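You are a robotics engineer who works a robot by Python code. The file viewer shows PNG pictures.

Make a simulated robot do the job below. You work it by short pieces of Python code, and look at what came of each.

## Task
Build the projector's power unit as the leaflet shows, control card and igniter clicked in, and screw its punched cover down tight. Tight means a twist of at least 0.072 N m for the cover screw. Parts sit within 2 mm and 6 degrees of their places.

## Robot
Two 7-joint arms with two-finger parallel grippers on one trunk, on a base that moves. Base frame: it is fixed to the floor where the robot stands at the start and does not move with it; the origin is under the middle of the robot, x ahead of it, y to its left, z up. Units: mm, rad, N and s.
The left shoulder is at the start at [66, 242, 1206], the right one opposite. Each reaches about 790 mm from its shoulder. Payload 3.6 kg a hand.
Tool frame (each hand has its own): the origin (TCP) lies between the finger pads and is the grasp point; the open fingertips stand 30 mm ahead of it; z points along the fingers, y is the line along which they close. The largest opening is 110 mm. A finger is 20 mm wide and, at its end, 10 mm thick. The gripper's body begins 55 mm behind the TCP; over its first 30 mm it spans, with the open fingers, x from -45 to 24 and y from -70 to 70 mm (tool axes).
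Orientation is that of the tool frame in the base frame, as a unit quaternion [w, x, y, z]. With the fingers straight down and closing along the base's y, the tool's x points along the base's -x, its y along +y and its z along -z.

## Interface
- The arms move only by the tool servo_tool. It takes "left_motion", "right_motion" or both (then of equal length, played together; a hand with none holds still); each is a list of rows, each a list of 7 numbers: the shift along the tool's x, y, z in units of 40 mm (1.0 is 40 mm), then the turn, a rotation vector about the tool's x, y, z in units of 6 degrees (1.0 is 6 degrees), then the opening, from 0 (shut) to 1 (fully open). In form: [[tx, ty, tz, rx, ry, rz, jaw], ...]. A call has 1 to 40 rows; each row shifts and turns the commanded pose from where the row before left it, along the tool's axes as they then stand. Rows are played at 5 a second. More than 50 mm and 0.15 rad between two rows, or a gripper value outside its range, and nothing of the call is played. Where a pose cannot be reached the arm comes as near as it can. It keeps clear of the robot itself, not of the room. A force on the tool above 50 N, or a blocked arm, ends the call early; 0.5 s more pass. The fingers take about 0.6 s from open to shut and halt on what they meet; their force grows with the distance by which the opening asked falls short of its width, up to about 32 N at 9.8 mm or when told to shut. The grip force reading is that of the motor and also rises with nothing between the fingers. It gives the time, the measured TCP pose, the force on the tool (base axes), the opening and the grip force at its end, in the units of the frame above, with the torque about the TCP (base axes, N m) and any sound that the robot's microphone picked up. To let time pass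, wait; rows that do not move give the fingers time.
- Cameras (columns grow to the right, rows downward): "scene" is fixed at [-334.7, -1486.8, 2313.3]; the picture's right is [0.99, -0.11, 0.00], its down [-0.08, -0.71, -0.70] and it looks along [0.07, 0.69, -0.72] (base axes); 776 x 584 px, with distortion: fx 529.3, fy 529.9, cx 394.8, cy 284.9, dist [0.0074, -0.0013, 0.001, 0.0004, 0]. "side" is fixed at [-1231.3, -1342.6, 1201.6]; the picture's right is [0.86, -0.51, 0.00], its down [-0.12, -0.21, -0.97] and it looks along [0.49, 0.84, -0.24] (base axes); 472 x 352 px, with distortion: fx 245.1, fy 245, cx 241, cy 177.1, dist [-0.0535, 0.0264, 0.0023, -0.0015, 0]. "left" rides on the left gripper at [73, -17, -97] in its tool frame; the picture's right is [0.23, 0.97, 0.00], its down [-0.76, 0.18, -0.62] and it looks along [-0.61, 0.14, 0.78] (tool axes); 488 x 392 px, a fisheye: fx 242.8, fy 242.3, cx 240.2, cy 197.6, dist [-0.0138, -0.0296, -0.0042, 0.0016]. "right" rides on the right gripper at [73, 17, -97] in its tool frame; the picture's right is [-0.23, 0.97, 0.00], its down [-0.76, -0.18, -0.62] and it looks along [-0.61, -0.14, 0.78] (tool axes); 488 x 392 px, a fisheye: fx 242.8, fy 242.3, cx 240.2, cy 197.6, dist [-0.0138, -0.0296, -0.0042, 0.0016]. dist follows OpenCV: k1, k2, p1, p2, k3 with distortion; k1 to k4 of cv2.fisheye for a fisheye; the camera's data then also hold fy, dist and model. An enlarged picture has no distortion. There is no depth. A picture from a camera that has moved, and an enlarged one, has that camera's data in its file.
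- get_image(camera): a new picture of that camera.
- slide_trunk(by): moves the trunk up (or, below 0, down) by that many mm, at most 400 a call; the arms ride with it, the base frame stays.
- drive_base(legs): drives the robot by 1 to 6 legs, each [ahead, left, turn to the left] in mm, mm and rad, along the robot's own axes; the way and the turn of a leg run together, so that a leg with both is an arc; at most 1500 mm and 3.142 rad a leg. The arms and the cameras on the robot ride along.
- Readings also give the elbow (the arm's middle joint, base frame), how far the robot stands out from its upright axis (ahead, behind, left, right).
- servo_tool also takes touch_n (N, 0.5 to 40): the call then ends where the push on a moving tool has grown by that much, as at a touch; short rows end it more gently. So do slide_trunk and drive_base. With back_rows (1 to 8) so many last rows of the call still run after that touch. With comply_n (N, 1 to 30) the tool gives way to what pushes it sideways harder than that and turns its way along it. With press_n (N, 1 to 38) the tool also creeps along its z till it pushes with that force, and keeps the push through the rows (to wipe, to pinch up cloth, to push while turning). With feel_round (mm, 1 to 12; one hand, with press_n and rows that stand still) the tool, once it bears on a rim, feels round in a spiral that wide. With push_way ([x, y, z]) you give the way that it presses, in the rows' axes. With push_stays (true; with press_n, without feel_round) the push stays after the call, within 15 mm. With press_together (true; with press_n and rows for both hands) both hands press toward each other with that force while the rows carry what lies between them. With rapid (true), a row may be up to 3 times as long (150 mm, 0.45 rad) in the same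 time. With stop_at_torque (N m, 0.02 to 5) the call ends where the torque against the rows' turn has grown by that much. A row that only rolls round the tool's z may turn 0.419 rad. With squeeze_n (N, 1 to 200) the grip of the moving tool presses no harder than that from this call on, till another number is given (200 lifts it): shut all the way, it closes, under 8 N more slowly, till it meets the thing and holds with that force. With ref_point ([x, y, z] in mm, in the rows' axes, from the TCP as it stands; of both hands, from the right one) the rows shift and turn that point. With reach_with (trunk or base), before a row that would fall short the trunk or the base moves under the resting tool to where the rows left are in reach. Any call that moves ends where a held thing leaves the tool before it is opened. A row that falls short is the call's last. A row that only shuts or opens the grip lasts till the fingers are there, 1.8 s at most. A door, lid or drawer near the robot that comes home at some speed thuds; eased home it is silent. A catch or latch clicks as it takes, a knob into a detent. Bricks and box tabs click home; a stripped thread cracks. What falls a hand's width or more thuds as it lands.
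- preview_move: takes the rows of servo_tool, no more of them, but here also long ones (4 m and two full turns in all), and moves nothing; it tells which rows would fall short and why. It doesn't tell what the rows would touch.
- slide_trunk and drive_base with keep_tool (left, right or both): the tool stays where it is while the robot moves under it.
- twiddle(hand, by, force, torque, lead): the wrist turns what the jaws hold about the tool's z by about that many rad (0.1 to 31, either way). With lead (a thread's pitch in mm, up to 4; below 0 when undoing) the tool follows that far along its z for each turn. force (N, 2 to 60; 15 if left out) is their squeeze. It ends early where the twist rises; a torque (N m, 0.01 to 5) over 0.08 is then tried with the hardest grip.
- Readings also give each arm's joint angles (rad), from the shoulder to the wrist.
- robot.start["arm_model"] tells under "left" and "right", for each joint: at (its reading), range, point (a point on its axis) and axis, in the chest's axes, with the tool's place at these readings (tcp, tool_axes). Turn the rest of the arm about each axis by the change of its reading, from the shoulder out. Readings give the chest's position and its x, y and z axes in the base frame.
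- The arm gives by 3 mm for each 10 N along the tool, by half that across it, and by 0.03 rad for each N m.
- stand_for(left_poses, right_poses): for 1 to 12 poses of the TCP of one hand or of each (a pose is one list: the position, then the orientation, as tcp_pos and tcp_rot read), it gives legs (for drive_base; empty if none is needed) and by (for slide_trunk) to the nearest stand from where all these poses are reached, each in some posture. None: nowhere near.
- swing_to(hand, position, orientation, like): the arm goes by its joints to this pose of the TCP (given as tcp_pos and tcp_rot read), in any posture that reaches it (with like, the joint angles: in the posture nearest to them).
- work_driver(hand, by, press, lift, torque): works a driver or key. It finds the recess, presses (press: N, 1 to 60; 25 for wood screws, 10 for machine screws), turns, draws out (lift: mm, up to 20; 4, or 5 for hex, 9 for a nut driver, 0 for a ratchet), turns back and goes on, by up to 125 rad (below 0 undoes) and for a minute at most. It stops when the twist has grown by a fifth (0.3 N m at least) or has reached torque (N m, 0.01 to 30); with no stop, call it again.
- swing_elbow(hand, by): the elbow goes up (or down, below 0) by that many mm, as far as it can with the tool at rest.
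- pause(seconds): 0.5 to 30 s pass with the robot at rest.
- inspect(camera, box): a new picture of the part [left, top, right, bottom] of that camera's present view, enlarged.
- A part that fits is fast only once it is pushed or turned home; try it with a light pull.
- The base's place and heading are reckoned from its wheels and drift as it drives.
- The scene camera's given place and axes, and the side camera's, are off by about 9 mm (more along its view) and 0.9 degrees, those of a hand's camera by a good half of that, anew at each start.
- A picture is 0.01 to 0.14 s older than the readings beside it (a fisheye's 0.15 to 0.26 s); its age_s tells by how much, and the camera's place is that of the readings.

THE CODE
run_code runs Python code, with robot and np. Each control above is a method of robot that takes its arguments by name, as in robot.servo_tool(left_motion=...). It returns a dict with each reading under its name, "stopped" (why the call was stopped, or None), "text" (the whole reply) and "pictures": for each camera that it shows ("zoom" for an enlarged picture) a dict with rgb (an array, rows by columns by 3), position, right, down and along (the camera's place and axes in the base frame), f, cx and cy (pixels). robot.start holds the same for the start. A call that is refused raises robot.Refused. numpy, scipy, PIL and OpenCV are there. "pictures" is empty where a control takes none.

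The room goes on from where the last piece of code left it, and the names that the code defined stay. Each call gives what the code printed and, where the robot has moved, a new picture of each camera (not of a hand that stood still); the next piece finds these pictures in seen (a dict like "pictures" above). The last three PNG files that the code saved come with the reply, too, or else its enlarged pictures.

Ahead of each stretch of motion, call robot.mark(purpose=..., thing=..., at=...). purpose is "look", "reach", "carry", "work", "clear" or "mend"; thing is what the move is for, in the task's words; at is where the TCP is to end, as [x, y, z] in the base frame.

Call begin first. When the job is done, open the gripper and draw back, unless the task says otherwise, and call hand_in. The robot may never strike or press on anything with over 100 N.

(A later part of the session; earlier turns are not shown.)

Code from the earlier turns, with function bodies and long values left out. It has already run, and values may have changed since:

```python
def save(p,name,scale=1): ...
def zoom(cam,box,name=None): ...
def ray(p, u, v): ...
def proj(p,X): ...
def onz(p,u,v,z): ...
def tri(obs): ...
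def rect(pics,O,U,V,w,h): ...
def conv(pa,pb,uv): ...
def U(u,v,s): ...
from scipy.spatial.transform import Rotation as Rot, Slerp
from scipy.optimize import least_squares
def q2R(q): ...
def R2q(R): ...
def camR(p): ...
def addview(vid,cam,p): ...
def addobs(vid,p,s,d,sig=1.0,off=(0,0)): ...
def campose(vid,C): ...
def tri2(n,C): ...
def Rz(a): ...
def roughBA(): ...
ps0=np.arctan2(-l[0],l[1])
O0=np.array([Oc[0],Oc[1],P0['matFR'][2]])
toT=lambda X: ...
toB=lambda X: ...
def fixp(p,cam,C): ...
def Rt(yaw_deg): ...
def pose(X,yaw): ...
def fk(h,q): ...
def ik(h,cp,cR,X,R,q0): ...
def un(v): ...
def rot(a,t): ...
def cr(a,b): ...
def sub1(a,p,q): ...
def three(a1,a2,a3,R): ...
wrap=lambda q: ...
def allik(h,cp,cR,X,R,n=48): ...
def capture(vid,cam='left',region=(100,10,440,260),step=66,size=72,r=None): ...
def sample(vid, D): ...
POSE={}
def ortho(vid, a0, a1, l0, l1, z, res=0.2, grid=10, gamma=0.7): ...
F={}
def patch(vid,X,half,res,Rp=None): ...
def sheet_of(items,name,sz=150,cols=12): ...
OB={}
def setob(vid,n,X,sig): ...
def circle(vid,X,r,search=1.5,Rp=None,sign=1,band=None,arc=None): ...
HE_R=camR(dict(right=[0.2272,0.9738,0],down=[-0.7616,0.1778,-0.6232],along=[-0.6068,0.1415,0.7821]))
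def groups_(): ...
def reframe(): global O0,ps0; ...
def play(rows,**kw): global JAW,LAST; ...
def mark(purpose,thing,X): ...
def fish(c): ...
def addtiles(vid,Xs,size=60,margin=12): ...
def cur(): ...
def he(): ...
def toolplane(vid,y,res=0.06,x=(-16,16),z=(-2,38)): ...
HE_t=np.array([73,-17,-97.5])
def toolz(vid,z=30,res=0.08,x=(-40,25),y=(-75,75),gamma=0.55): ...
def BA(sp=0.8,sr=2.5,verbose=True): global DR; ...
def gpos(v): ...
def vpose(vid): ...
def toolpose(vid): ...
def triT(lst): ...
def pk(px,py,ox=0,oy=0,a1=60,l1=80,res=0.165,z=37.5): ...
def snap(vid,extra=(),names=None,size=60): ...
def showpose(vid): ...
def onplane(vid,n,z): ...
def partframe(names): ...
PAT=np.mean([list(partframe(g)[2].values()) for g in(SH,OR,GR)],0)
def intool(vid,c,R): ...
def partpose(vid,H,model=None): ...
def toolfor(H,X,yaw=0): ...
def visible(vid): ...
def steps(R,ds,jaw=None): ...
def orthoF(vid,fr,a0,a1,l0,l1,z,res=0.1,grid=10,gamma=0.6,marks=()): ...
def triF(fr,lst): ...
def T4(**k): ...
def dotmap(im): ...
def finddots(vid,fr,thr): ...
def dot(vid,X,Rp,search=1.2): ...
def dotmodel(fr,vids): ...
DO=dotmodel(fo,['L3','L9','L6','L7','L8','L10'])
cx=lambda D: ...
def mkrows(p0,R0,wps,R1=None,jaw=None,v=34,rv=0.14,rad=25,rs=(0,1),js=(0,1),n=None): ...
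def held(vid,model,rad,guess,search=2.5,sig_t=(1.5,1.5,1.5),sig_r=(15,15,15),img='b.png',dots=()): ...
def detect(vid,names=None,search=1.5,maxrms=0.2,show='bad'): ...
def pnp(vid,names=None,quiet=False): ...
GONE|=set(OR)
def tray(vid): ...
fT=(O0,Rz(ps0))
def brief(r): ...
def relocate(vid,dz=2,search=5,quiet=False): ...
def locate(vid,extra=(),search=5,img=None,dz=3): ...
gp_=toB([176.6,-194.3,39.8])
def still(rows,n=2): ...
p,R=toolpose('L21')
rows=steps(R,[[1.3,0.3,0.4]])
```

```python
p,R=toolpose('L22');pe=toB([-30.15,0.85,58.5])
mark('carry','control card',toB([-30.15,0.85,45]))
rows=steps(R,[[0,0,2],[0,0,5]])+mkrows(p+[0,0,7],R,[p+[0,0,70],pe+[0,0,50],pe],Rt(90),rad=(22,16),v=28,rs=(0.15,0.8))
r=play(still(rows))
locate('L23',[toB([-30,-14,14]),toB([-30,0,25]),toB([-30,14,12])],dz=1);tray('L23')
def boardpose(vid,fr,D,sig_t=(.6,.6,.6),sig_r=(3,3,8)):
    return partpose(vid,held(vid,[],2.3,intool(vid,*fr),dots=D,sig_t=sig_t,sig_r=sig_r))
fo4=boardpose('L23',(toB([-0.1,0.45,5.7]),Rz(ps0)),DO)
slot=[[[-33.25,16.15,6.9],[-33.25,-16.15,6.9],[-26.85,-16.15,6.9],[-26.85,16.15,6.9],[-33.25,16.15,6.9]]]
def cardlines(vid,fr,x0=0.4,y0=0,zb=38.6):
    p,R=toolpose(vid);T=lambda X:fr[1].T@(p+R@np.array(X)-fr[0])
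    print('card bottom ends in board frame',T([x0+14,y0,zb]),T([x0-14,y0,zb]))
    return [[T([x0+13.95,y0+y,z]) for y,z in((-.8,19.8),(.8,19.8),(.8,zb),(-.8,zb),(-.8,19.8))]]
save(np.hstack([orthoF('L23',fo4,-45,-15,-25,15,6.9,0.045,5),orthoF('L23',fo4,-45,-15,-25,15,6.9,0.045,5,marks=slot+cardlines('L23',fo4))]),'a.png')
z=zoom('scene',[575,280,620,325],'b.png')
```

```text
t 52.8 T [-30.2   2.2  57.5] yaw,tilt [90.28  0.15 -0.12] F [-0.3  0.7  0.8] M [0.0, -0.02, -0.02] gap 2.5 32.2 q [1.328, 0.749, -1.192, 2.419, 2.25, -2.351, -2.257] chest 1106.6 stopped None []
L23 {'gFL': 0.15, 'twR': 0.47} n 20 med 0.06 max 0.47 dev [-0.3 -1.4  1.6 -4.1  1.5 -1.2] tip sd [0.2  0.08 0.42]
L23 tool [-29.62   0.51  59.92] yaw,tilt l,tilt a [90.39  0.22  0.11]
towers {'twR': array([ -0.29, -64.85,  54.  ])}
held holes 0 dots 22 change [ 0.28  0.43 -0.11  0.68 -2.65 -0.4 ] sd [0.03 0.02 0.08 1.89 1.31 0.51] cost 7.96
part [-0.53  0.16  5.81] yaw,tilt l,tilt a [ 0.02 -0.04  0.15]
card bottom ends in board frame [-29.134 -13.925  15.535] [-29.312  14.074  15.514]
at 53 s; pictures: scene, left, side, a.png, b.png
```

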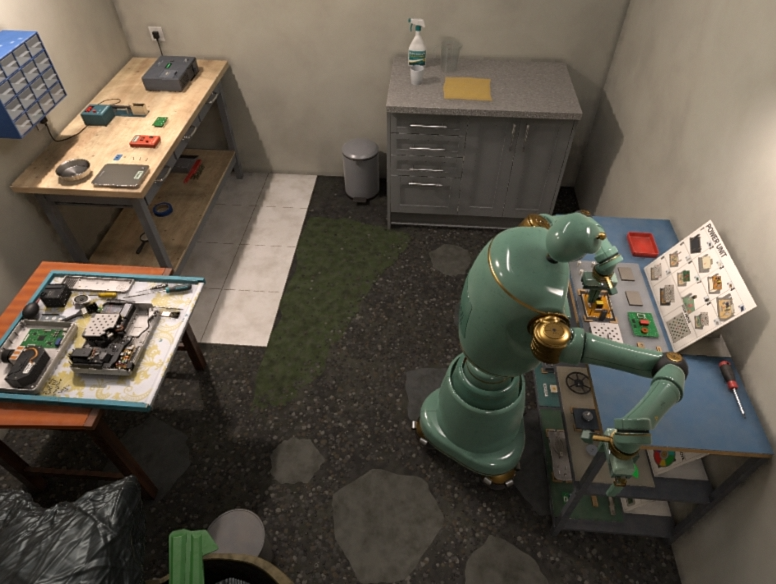

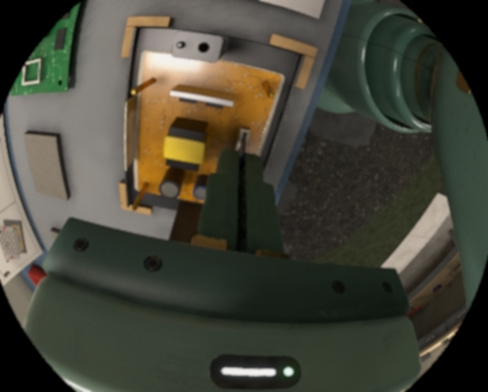

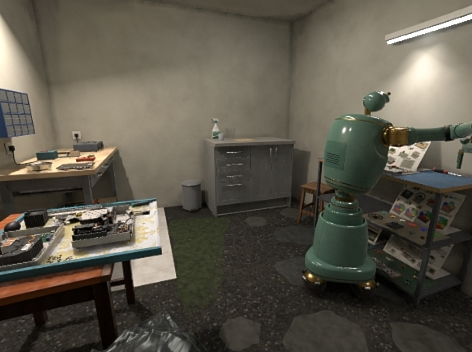

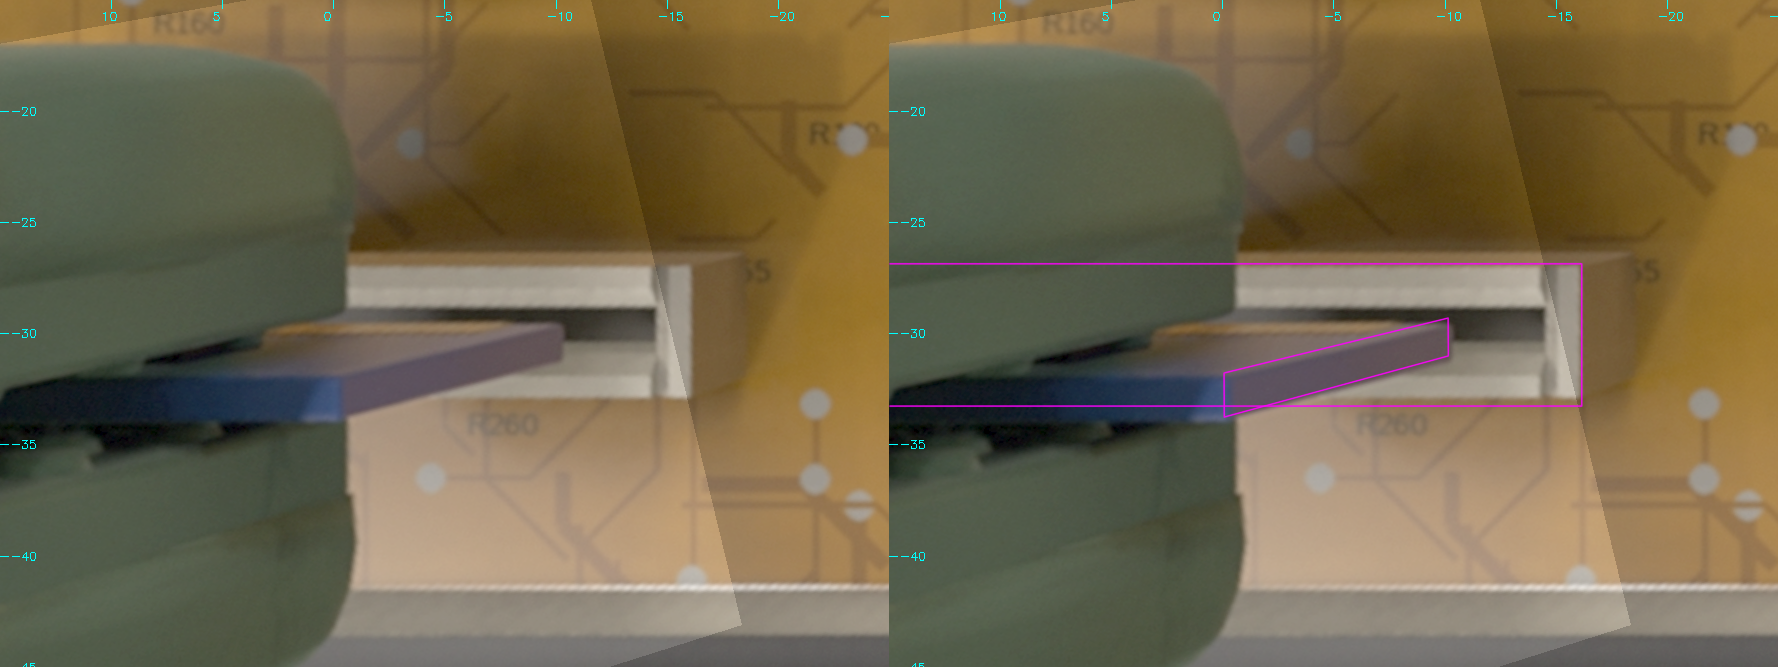

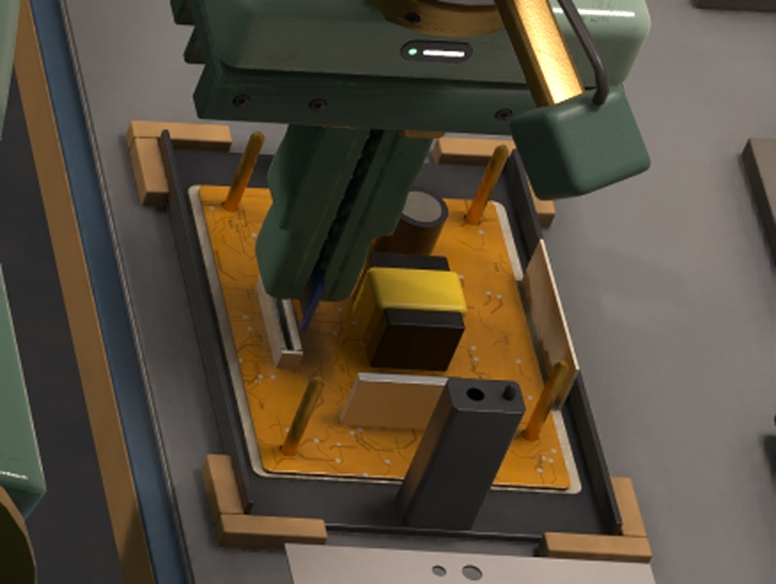

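```python
for i,m in enumerate(DO): F['do%d'%i]=[fo4[0]+Rz(ps0)@m,0.75]
fo4=(fo4[0],Rz(ps0))
p,R=toolpose('L23')
r=play(still(mkrows(p,R,[p+Rz(ps0)@[-0.6,0.0,-7.5]],Rt(90.1),n=3)))
def locboard(vid,pref,extra=()):
    snap(vid,extra,names=['twR']);ns=[n for n in visible(vid) if n.startswith(pref)];addtiles(vid,[F[n][0] for n in ns])
    o,R=vpose(vid);best=None
    for d in ([0,-1.2,1.2],[0,-1.2,3],[1.2,-1.2,1.2],[-1.2,-1.2,1.2],[0,0.3,1.2],[0,-2.7,1.2]):
        POSE[vid]=(o+d,R);detect(vid,ns,search=1.6);k=sum(q[0]==vid for q in OB)
        if best is None or k>best[0]: best=(k,d)
    POSE[vid]=(o+best[1],R);detect(vid,ns,search=1.6);pnp(vid,quiet=True);detect(vid,ns,search=0.8);pnp(vid)
    return showpose(vid)
locboard('L24','do',[toB([-30,-14,14]),toB([-30,0,25])])
slot=[[[-32.95,16.15,6.9],[-32.95,-16.15,6.9],[-26.95,-16.15,6.9],[-26.95,16.15,6.9],[-32.95,16.15,6.9]]]
save(np.hstack([orthoF('L24',fo4,-45,-15,-25,15,6.9,0.045,5),orthoF('L24',fo4,-45,-15,-25,15,6.9,0.045,5,marks=slot+cardlines('L24',fo4,0.55,0.2))]),'a.png')
```

```text
t 54.0 T [-30.3   2.   52.4] yaw,tilt [89.72  0.21 -0.02] F [-0.4  0.4  0.7] M [0.0, 0.03, 0.01] gap 2.5 32.1 q [1.3, 0.749, -1.192, 2.419, 2.222, -2.351, -2.274] chest 1106.6 stopped None []
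L24 {} n 21 med 0.03 max 0.17 dev [ 0.4 -1.9  1.4  0.8  0.9 -1. ] tip sd [0.04 0.06 0.16]
L24 tool [-30.56   0.03  52.92] yaw,tilt l,tilt a [89.8   0.21 -0.07]
card bottom ends in board frame [-30.416 -14.722   8.524] [-30.319  13.277   8.49 ]
at 54 s; pictures: scene, left, side, a.png
```

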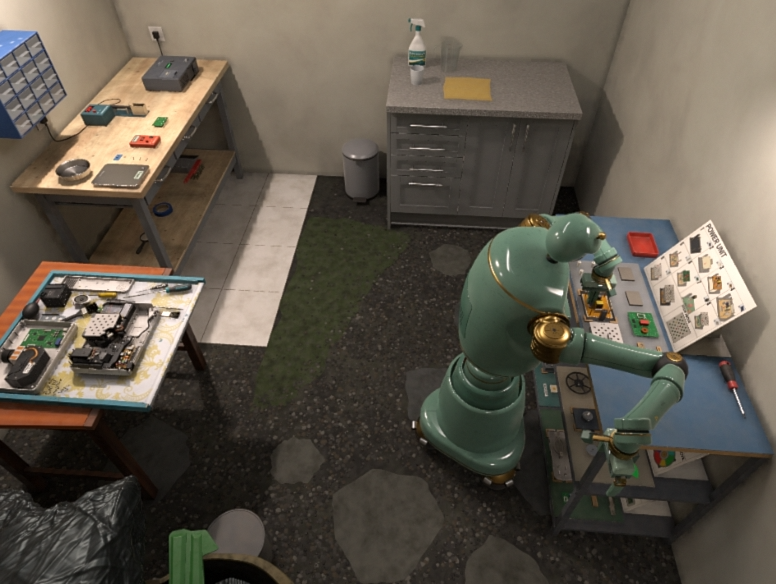

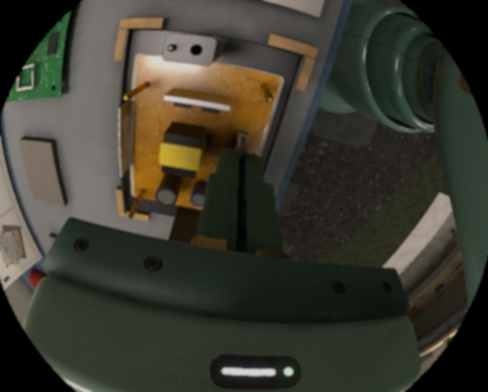

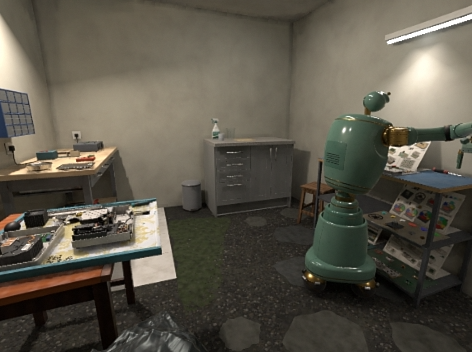

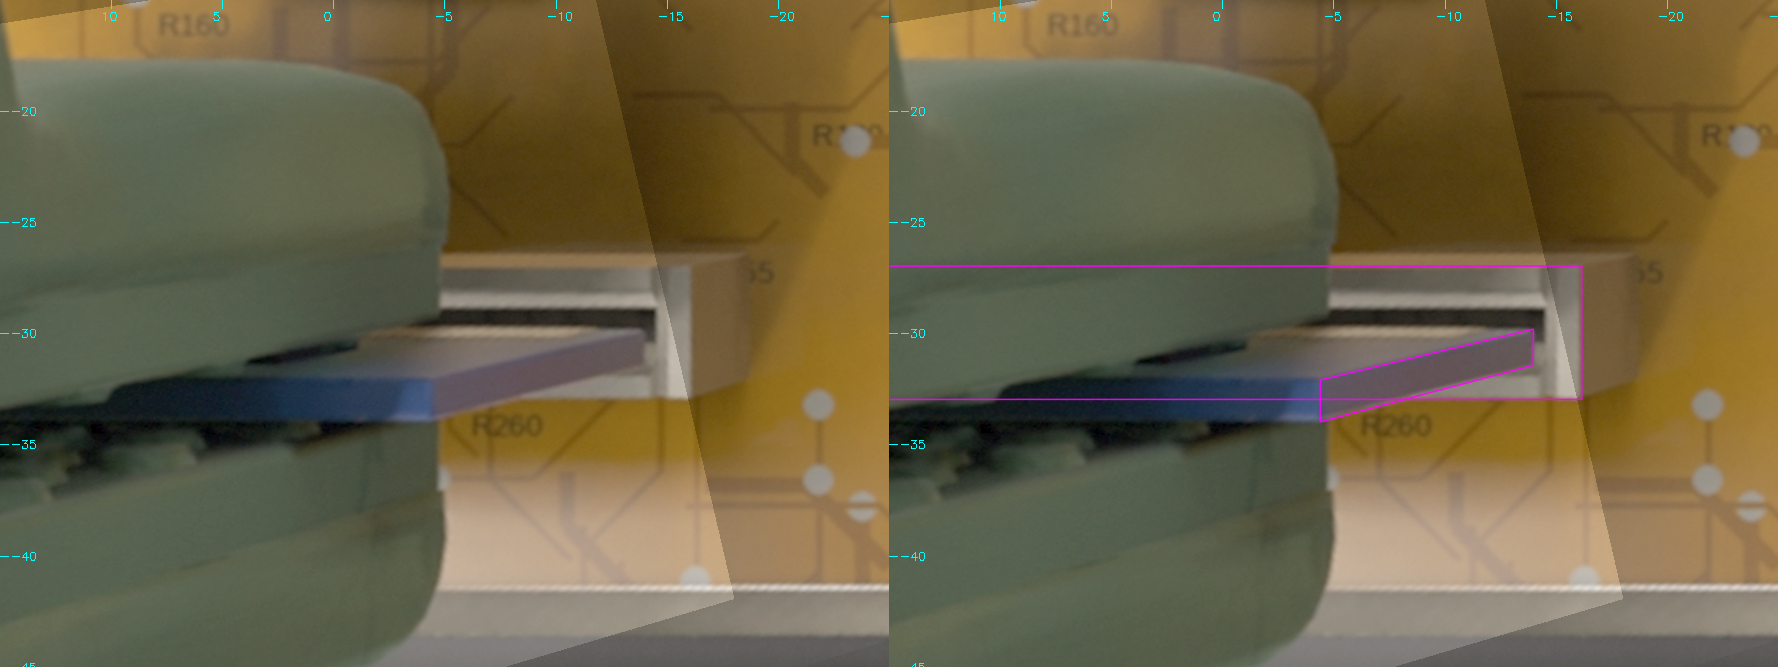

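```python
p,R=toolpose('L24')
mark('work','control card',p-[0,0,8.5])
r=play(still(steps(R,[[0.3,0.7,-0.6]]+[[0,0,-1.2]]*9)),touch_n=9)
locboard('L25','do',[toB([-30,-14,14]),toB([-30,0,25])])
save(np.hstack([orthoF('L25',fo4,-45,-15,-25,15,6.9,0.045,5),orthoF('L25',fo4,-45,-15,-25,15,6.9,0.045,5,marks=slot+cardlines('L25',fo4,0.55,0.2))]),'a.png')
```

```text
t 56.6 T [-30.2   3.5  45.1] yaw,tilt [89.72  0.08 -0.1 ] F [-0.8 -0.1  2.5] M [0.03, -0.04, -0.01] gap 2.5 31.4 q [1.276, 0.752, -1.19, 2.417, 2.192, -2.347, -2.288] chest 1106.6 stopped stopped in row 10 (left hand): the force on the tool changed by as much as was asked; the commanded pose now lies on the row's line, as far along as the tool got ['heard: snap']
L25 {} n 21 med 0.03 max 0.12 dev [-0.3 -2.2  0.6  0.1  1.3  0.3] tip sd [0.04 0.06 0.17]
L25 tool [-30.24   0.95  46.23] yaw,tilt l,tilt a [89.75  0.15 -0.12]
card bottom ends in board frame [-30.074 -13.843   1.843] [-29.952  14.156   1.786]
at 57 s; pictures: scene, left, side, a.png
```

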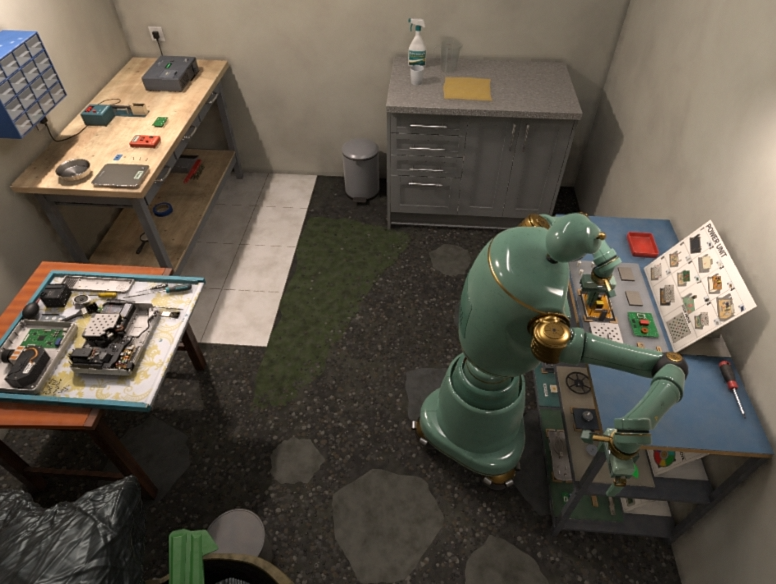

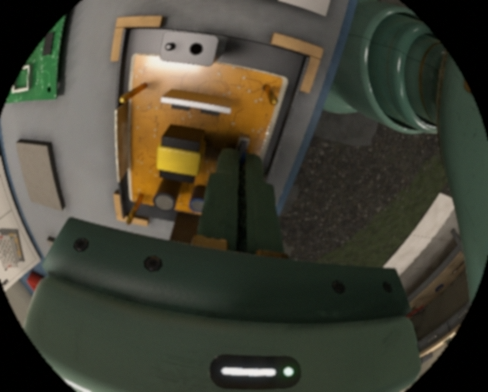

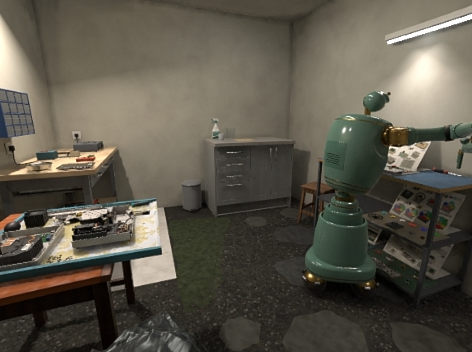

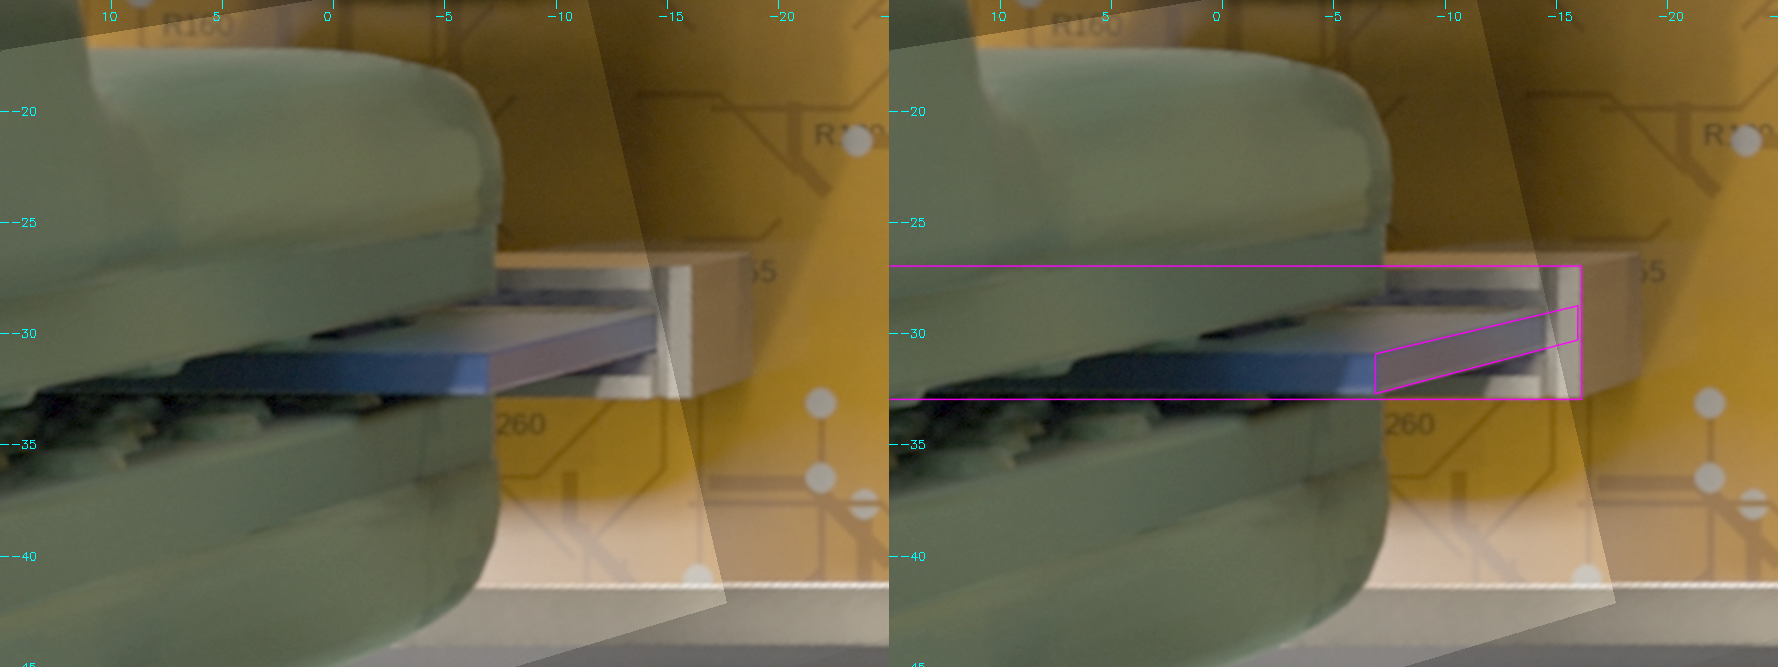

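```python
p,R=toolpose('L25')
r=play(still(steps(R,[[0,0,-1.5],[0,0,-1.5]])))
locboard('L26','do',[toB([-30,-14,14])]);cardlines('L26',fo4,0.55,0.2)
fz=r['left_force'][2];up=fz*0.3+2.0
r=play(still(steps(R,[[0,0,up/3]]*3)))
locboard('L27','do',[toB([-30,-14,14]),toB([-30,0,25])])
save(orthoF('L27',fo4,-45,-15,-25,15,6.9,0.045,5,marks=slot+cardlines('L27',fo4,0.55,0.2)),'a.png')
c=circle('L27',F['twR'][0],2.3,2);c2=circle('L25',F['twR'][0],2.3,2);print(toT(c['X']),c['r'],toT(c2['X']),c2['r'])
z=zoom('scene',[575,280,620,325],'b.png')
```

```text
t 57.4 T [-30.5   3.4  45. ] yaw,tilt [89.72 -0.05 -0.  ] F [1.1 1.3 7.2] M [0.0, -0.02, 0.0] gap 2.5 32.0 q [1.276, 0.752, -1.192, 2.419, 2.189, -2.347, -2.286] chest 1106.7 stopped None []
L26 {} n 22 med 0.03 max 0.16 dev [-0.2 -1.8  1.5  1.3  0.4  0.5] tip sd [0.04 0.05 0.16]
L26 tool [-30.37   0.9   46.28] yaw,tilt l,tilt a [89.71 -0.03 -0.08]
card bottom ends in board frame [-30.089 -13.871   1.89 ] [-29.947  14.129   1.851]
t 58.5 T [-31.6   2.   44.8] yaw,tilt [89.81  0.01 -0.02] F [-0.  -0.5 -1.8] M [0.0, -0.03, 0.04] gap 2.5 31.5 q [1.279, 0.75, -1.194, 2.419, 2.192, -2.346, -2.283] chest 1106.6 stopped None []
L27 {} n 21 med 0.03 max 0.16 dev [ 0.4 -1.7  0.9  0.9 -1.2  0.1] tip sd [0.04 0.06 0.16]
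L27 tool [-30.36   0.87  46.38] yaw,tilt l,tilt a [89.77 -0.05 -0.06]
card bottom ends in board frame [-30.053 -13.879   1.977] [-29.941  14.121   1.95 ]
[ -0.151 -64.266  54.   ] 2.4108051437182882 [ -1.043 -64.678  54.   ] 2.412865500243485
at 59 s; pictures: scene, side, a.png, b.png
```

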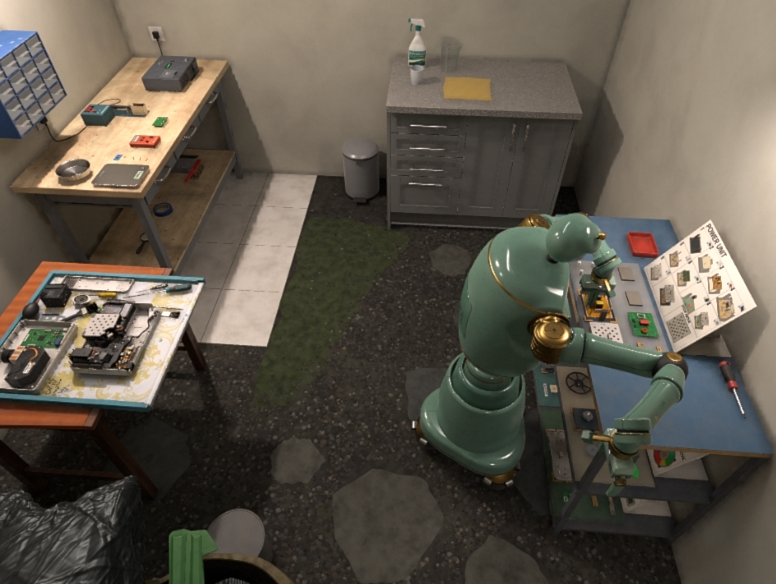

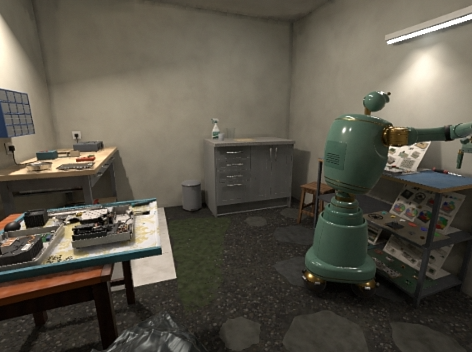

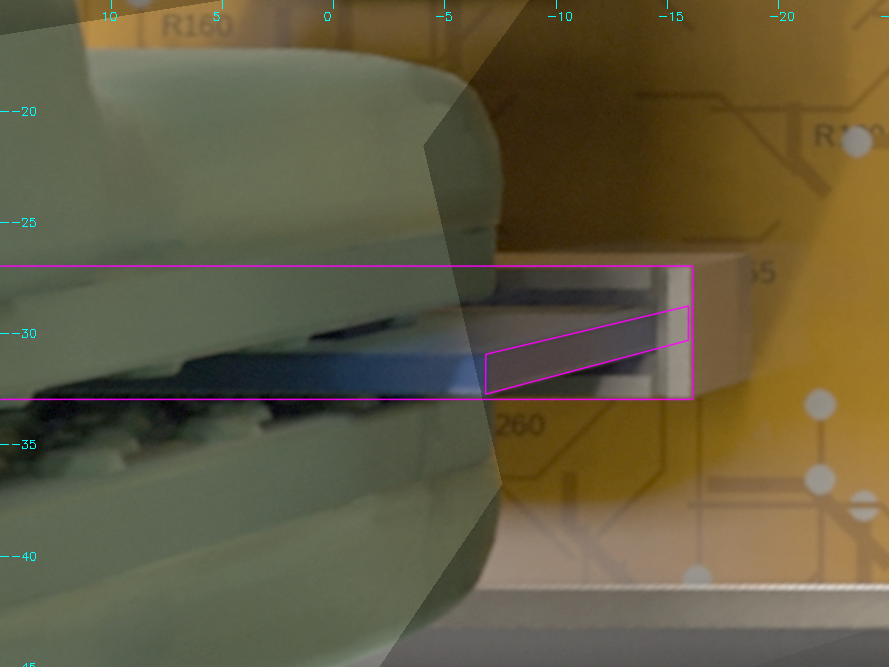

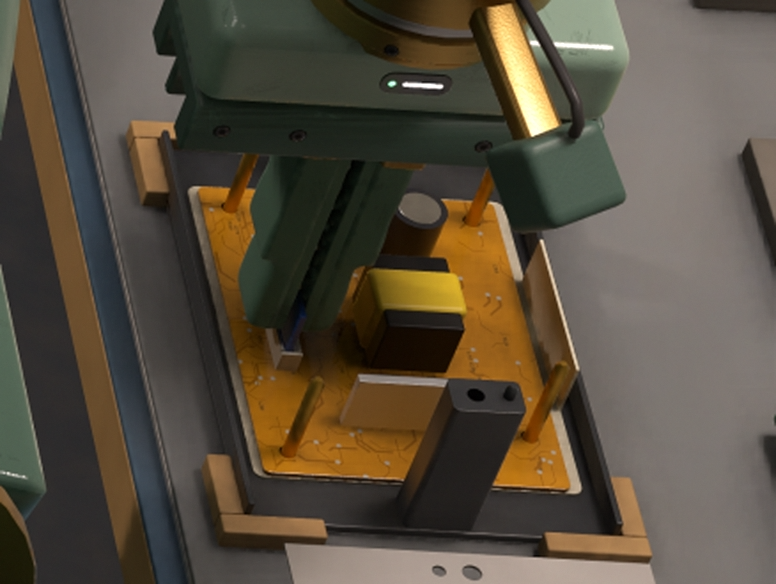

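```python
p,R=toolpose('L27')
mark('clear','control card',p+[0,0,58])
r=play([[0,0,0,0,0,0,14/110]])
YS=-150
def spacer_goto(n,p,R,vid,first=False):
    g=F[n][0]+[0,0,20]
    rows=mkrows(p,R,[np.r_[p[:2],O0[2]+104],np.r_[g[:2],O0[2]+98],g],Rt(YS),jaw=26/110,rad=(20,24),v=32,js=(0.25,0.7),rs=(0.12,0.85))
    mark('reach','spacer',g)
    r=play(still(rows))
    locate(vid,[F[n][0],F[n][0]-[0,0,20]],dz=1,search=3.5)
    p,R=toolpose(vid);print('spacer in tool',R.T@(F[n][0]-p))
    save(toolz(vid,z=20,x=(-25,30),y=(-30,30),res=0.08),'a.png')
spacer_goto('spBR',p,R,'L28')
```

```text
t 59.1 T [-29.2   1.8  46.9] yaw,tilt [89.73  0.05 -0.07] F [-0.1  0.2  0.8] M [0.0, -0.04, -0.01] gap 13.9 0.0 q [1.281, 0.749, -1.194, 2.417, 2.196, -2.346, -2.285] chest 1106.6 stopped None []
t 63.6 T [ 21.  167.6  44.1] yaw,tilt [-149.86    0.27   -0.26] F [ 0.7 -0.8  1. ] M [0.02, 0.01, -0.01] gap 24.3 0.0 q [1.459, 1.299, -1.346, 2.234, 2.037, -1.873, -1.093] chest 1106.6 stopped None []
L28 {'gFL': 0.04, 'gFR': 0.09, 'tor': 0.09, 'spFL': 0.1, 'spBL': 0.03, 'spBR': 0.04} n 34 med 0.08 max 0.23 dev [ 0.6 -1.1  0.7  3.8  0.7 -1.8] tip sd [0.06 0.04 0.1 ]
L28 tool [ 21.84 167.15  45.58] yaw,tilt l,tilt a [-149.76    0.14   -0.08]
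spacer in tool [-0.221  0.533 21.518]
at 64 s; pictures: scene, left, side, a.png
```

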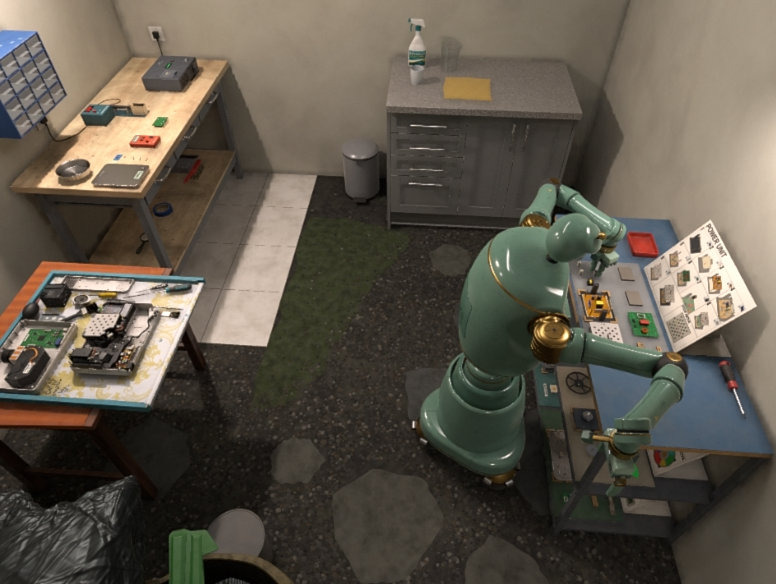

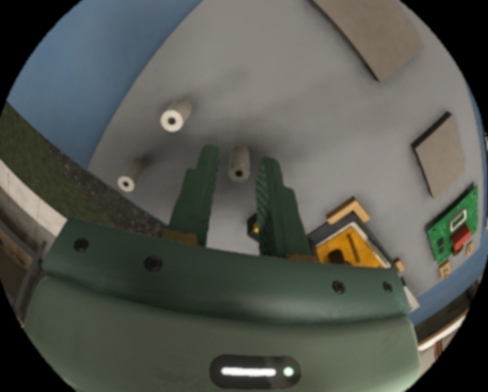

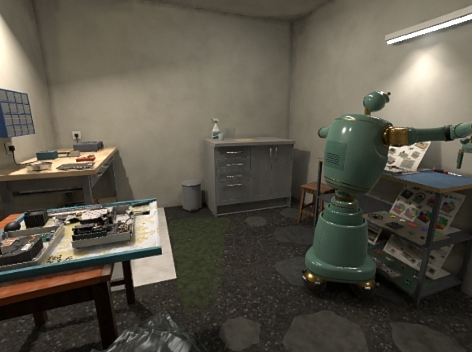

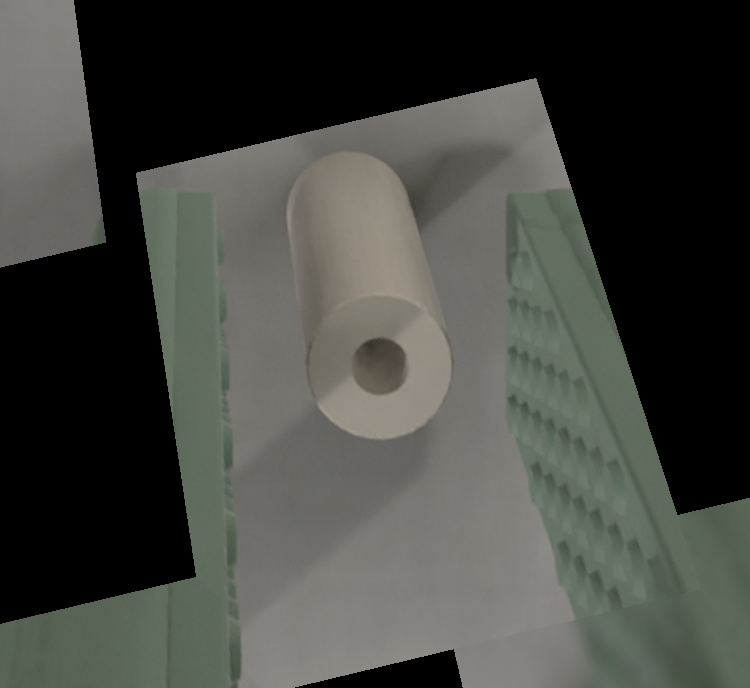

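```python
TRAYM=dict(twL=[0,64.81,54],twR=[0,-64.81,54],**{n:m+[0,0,37.2] for n,m in zip(['tFL','tFR','tBL','tBR'],PAT)})
GRP={'tray':dict(model={n:np.array(m,float) for n,m in TRAYM.items()},x=np.array([-0.1,0.1,0.0]),z=0.0),
     'or':dict(model={'do%d'%i:m for i,m in enumerate(DO)},x=np.array([-0.4,0.2,0.0]),z=5.8)}
def gframe(g): G=GRP[g];return toB([G['x'][0],G['x'][1],G['z']]),Rz(ps0+G['x'][2]/1000)
def gapply():
    for g,G in GRP.items():
        c,R=gframe(g)
        for n,m in G['model'].items(): F[n][0]=c+R@m
gapply()
def tipdet(vid,img=None):
    items=[]
    for n in('tFL','tFR','tBL','tBR'):
        OB.pop((vid,n),None)
        if n in GONE: continue
        c=circle(vid,F[n][0],0.95,0.9,sign=-1,band=0.35)
        if c is None: continue
        ok=c['rms']<0.07 and abs(c['r']-0.95)<0.15 and c['con']>3
        if ok: setob(vid,n,c['X'],0.05)
        items.append(('%s%s %.2f %.2f'%('' if ok else 'X ',n,c['r'],c['rms']),c['vis']))
    return items
def joint(vid):
    ks=[k for k in OB if k[0]==vid];gs=list(GRP)
    D=np.array([OB[k][0] for k in ks]);sg=np.array([OB[k][1] for k in ks])+0.03
    o1,R1=vpose(vid);POSE.pop(vid);o0,R0=vpose(vid);o0=o0+[0,-1.2,1];lever=-HE_R.T@HE_t
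    X0=np.array([F[k[1]][0] for k in ks]);gi=[[i for i,k in enumerate(ks) if k[1] in GRP[g]['model']] for g in gs]
    def g(x): return o0+x[:3],R0@Rot.from_rotvec(x[3:6]/1000).as_matrix()
    def f(x):
        o,R=g(x);X=X0.copy()
        for j,ii in enumerate(gi):
            d=x[6+3*j:9+3*j];c=gframe(gs[j])[0];X[ii]=(X0[ii]-c)@Rz(d[2]/1000).T+c+Rz(ps0)@[d[0],d[1],0]
        e=(X-o)@R;e=e-D*np.linalg.norm(e,axis=1,keepdims=True)
        return np.r_[(e/sg[:,None]).ravel(),(o+R@lever-o0-R0@lever)/1.2,x[3:6]/3,x[6:]/np.tile([0.3,0.3,3.5],len(gs))]
    x=np.r_[o1-o0,1000*Rot.from_matrix(R0.T@R1).as_rotvec(),np.zeros(3*len(gs))]
    s=least_squares(f,x);s=least_squares(f,s.x,loss='cauchy',f_scale=2);POSE[vid]=g(s.x)
    for j,gn in enumerate(gs): GRP[gn]['x']=GRP[gn]['x']+s.x[6+3*j:9+3*j]
    gapply();e=np.linalg.norm(s.fun[:3*len(ks)].reshape(-1,3),axis=1)*sg;sd=np.sqrt(np.diag(np.linalg.inv(s.jac.T@s.jac)))
    print(vid,'joint',{k[1]:round(float(q),2) for k,q in zip(ks,e) if k[1][0]=='t'},'n',len(ks),[len(i) for i in gi],'med',np.median(e).round(2),'max',e.max().round(2),{gn:GRP[gn]['x'].round(2) for gn in gs},'sd',sd[6:].round(2))
def locate2(vid,extra=(),img='b.png'):
    snap(vid,extra,names=['twL','tFL','tFR','tBL','tBR']);ns=visible(vid);addtiles(vid,[F[n][0] for n in ns])
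    o,R=vpose(vid);POSE[vid]=(o+[0,-1.2,1],R);detect(vid,ns,search=3.5);pnp(vid,quiet=True)
    detect(vid,ns,search=1.6);pnp(vid,quiet=True);it=detect(vid,ns,search=1.2,show='all');it=[i for i in it if ' tw' in i[0]]+tipdet(vid);joint(vid)
    if img and it: sheet_of(it,img,150,10)
    return showpose(vid)
def ring(c,r,R=np.eye(3),n=40): return [np.array(c)+R@[r*np.cos(t),r*np.sin(t),0] for t in np.linspace(0,2*np.pi,n)]
def spacer_look(vid,stud):
    global SP
    p,R=toolpose(vid);c=circle(vid,p+R@SP,2.25,2.0,R)
    SP=R.T@(c['X']-p);print('spacer top in tool',SP,'r',round(c['r'],2),round(c['rms'],2))
    fr=gframe('tray');T=lambda X:fr[1].T@(X-fr[0]);m=np.array(TRAYM[stud])
    bot=T(p+R@(SP+[0,0,24]));print('bottom - stud tip',(bot-m).round(2),'top',(T(p+R@SP)-m).round(2))
    mk=[ring(T(p+R@SP),6),ring(bot,6),ring(m-[0,0,31.4],1.8),ring(m-[0,0,15],1.8),ring(m,0.95)]
    save(np.hstack([orthoF(vid,fr,m[0]-22,m[0]+22,m[1]-22,m[1]+22,37.2,0.06,5,0.5,marks=k) for k in([],mk)]),'a.png')
    return bot-m
def spacer_carry(n,v0,stud,vid):
    global SP
    p,R=toolpose(v0);d=R.T@(F[n][0]-p);print(d)
    rows=[[0,float(d[1])/40,float(d[2]-20)/40,0,0,0,0.16],[0,0,0,0,0,0,0]]
    r=play(still(rows,1));p=p+R@[0,d[1],d[2]-20];SP=np.array([d[0],0,20.]);GONE.add(n)
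    assert 9<r['left_finger_gap']<13
    pe=F[stud][0]+[0,0,4.0]-Rt(YS)@(SP+[0,0,24])
    mark('carry','spacer',pe-[0,0,35.4])
    rows=steps(R,[[0,0,3]])+mkrows(p+[0,0,3],R,[np.r_[p[:2],O0[2]+108],np.r_[pe[:2],O0[2]+108],pe],Rt(YS),rad=(22,16),v=28)
    r=play(still(rows))
    if r['stopped']: return
    locate2(vid,[F[stud][0]+[0,0,28],F[stud][0],F[stud][0]-[0,0,31]])
    return spacer_look(vid,stud)
e=spacer_carry('spBR','L28','tBR','L29')
```

```text
[-0.221  0.533 21.518]
t 64.5 T [ 21.7 169.1  41.6] yaw,tilt [-149.79    0.21   -0.16] F [-0.5 -0.3  0.9] M [-0.02, 0.05, 0.01] gap 10.2 31.9 q [1.457, 1.299, -1.346, 2.232, 2.033, -1.871, -1.094] chest 1106.6 stopped None []
t 67.6 T [ 31.7 -37.5  82.9] yaw,tilt [-150.29   -0.06    0.14] F [ 0.1 -0.7 -0.1] M [0.01, 0.0, -0.01] gap 10.2 31.4 q [1.696, 0.63, -1.47, 2.15, 2.199, -2.032, -0.431] chest 1106.6 stopped None []
L29 joint {'twL': 0.04, 'twR': 0.01, 'tor': 0.02, 'tFL': 0.05, 'tBL': 0.02} n 84 [4, 25] med 0.03 max 0.17 {'tray': array([-0.29,  0.09,  0.32]), 'or': array([-0.7 , -0.3 , -0.11])} sd [0.07 0.05 0.76 0.05 0.04 0.61]
L29 tool [ 33.24 -37.    83.97] yaw,tilt l,tilt a [-149.98   -0.1     0.18]
spacer top in tool [-0.409  0.126 20.   ] r 2.31 0.09
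bottom - stud tip [-1.63 -1.4   2.77] top [-1.67 -1.47 26.77]
at 68 s; pictures: scene, left, side, b.png, a.png
```

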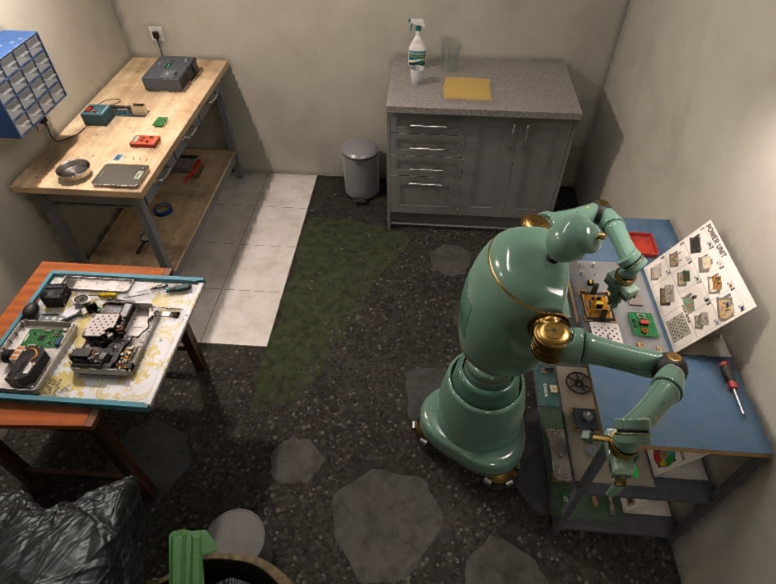

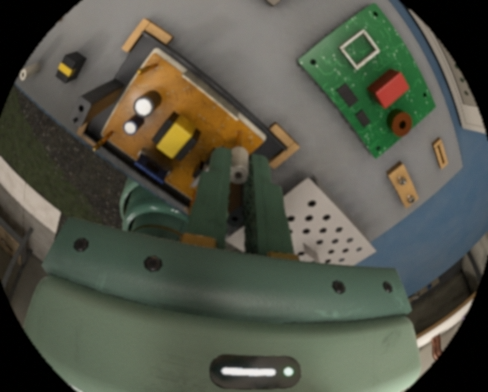

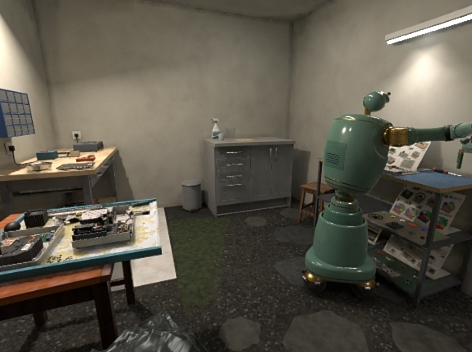

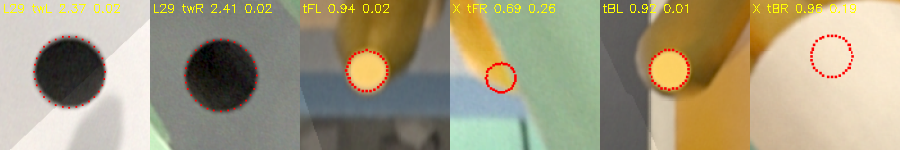

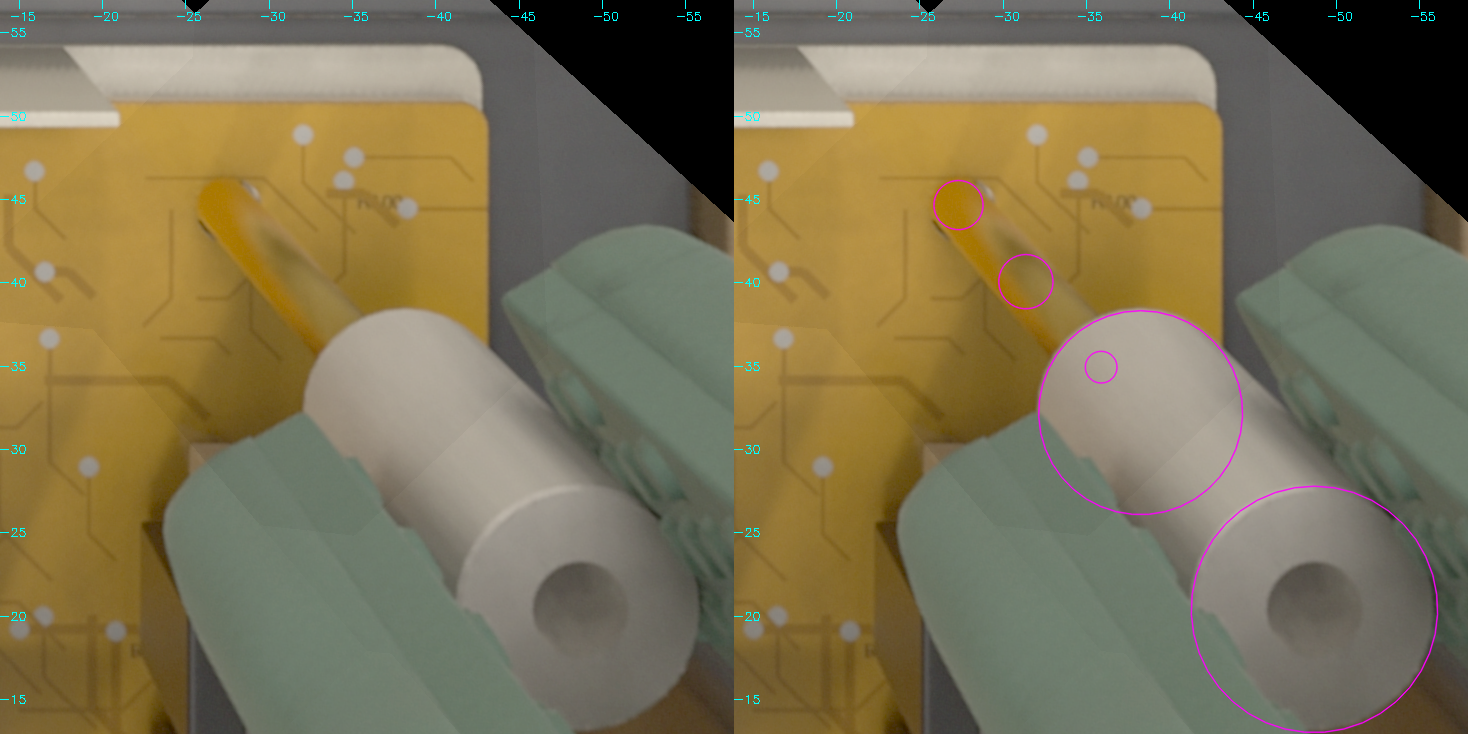

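```python
def spacer_down(v0,e,stud,vid):
    p,R=toolpose(v0);tot=e[2]+31.4+0.4
    ds=[[-e[0]*0.8,-e[1]*0.8,-0.3],[-e[0]*0.2,-e[1]*0.2,-max(0.5,e[2]-2)],[0,0,-1.5],[0,0,-2],[0,0,-3.5]]
    rest=tot+sum(d[2] for d in ds)-3.5;ds+=[[0,0,-rest/5]]*5+[[0,0,-2.3],[0,0,-1.2]]
    r=play(still(steps(R,ds),1),touch_n=5)
    GONE.add(stud)
    locate2(vid,[F[stud][0]-[0,0,7],F[stud][0]-[0,0,31]],img=None)
    p,R=toolpose(vid);fr=gframe('tray');T=lambda X:fr[1].T@(X-fr[0]);m=np.array(TRAYM[stud]);print('top',T(p+R@SP)-[m[0],m[1],0])
    save(orthoF(vid,fr,m[0]-22,m[0]+22,m[1]-22,m[1]+22,29.8,0.06,5,0.5,marks=[ring([m[0],m[1],29.8],6),ring([m[0],m[1],5.8],6)]),'a.png')
spacer_down('L29',e,'tBR','L30')
```

```text
t 69.3 T [ 35.  -34.   80.4] yaw,tilt [-150.41   -0.01    0.14] F [-0.3  0.1  3.5] M [-0.02, -0.02, -0.04] gap 10.2 31.8 q [1.686, 0.634, -1.468, 2.14, 2.189, -2.03, -0.449] chest 1106.6 stopped stopped in row 6 (left hand): the force on the tool changed by as much as was asked; the commanded pose now lies on the row's line, as far along as the tool got []
L30 joint {'twL': 0.05, 'twR': 0.01, 'tor': 0.06, 'tFL': 0.07, 'tBL': 0.02} n 83 [4, 26] med 0.03 max 0.14 {'tray': array([-0.31,  0.08,  0.53]), 'or': array([-0.7 , -0.31,  0.07])} sd [0.06 0.05 0.75 0.05 0.04 0.62]
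L30 tool [ 36.74 -34.64  80.91] yaw,tilt l,tilt a [-150.32    0.02    0.24]
top [ 1.789  0.908 60.912]
at 69 s; pictures: scene, left, side, a.png
```

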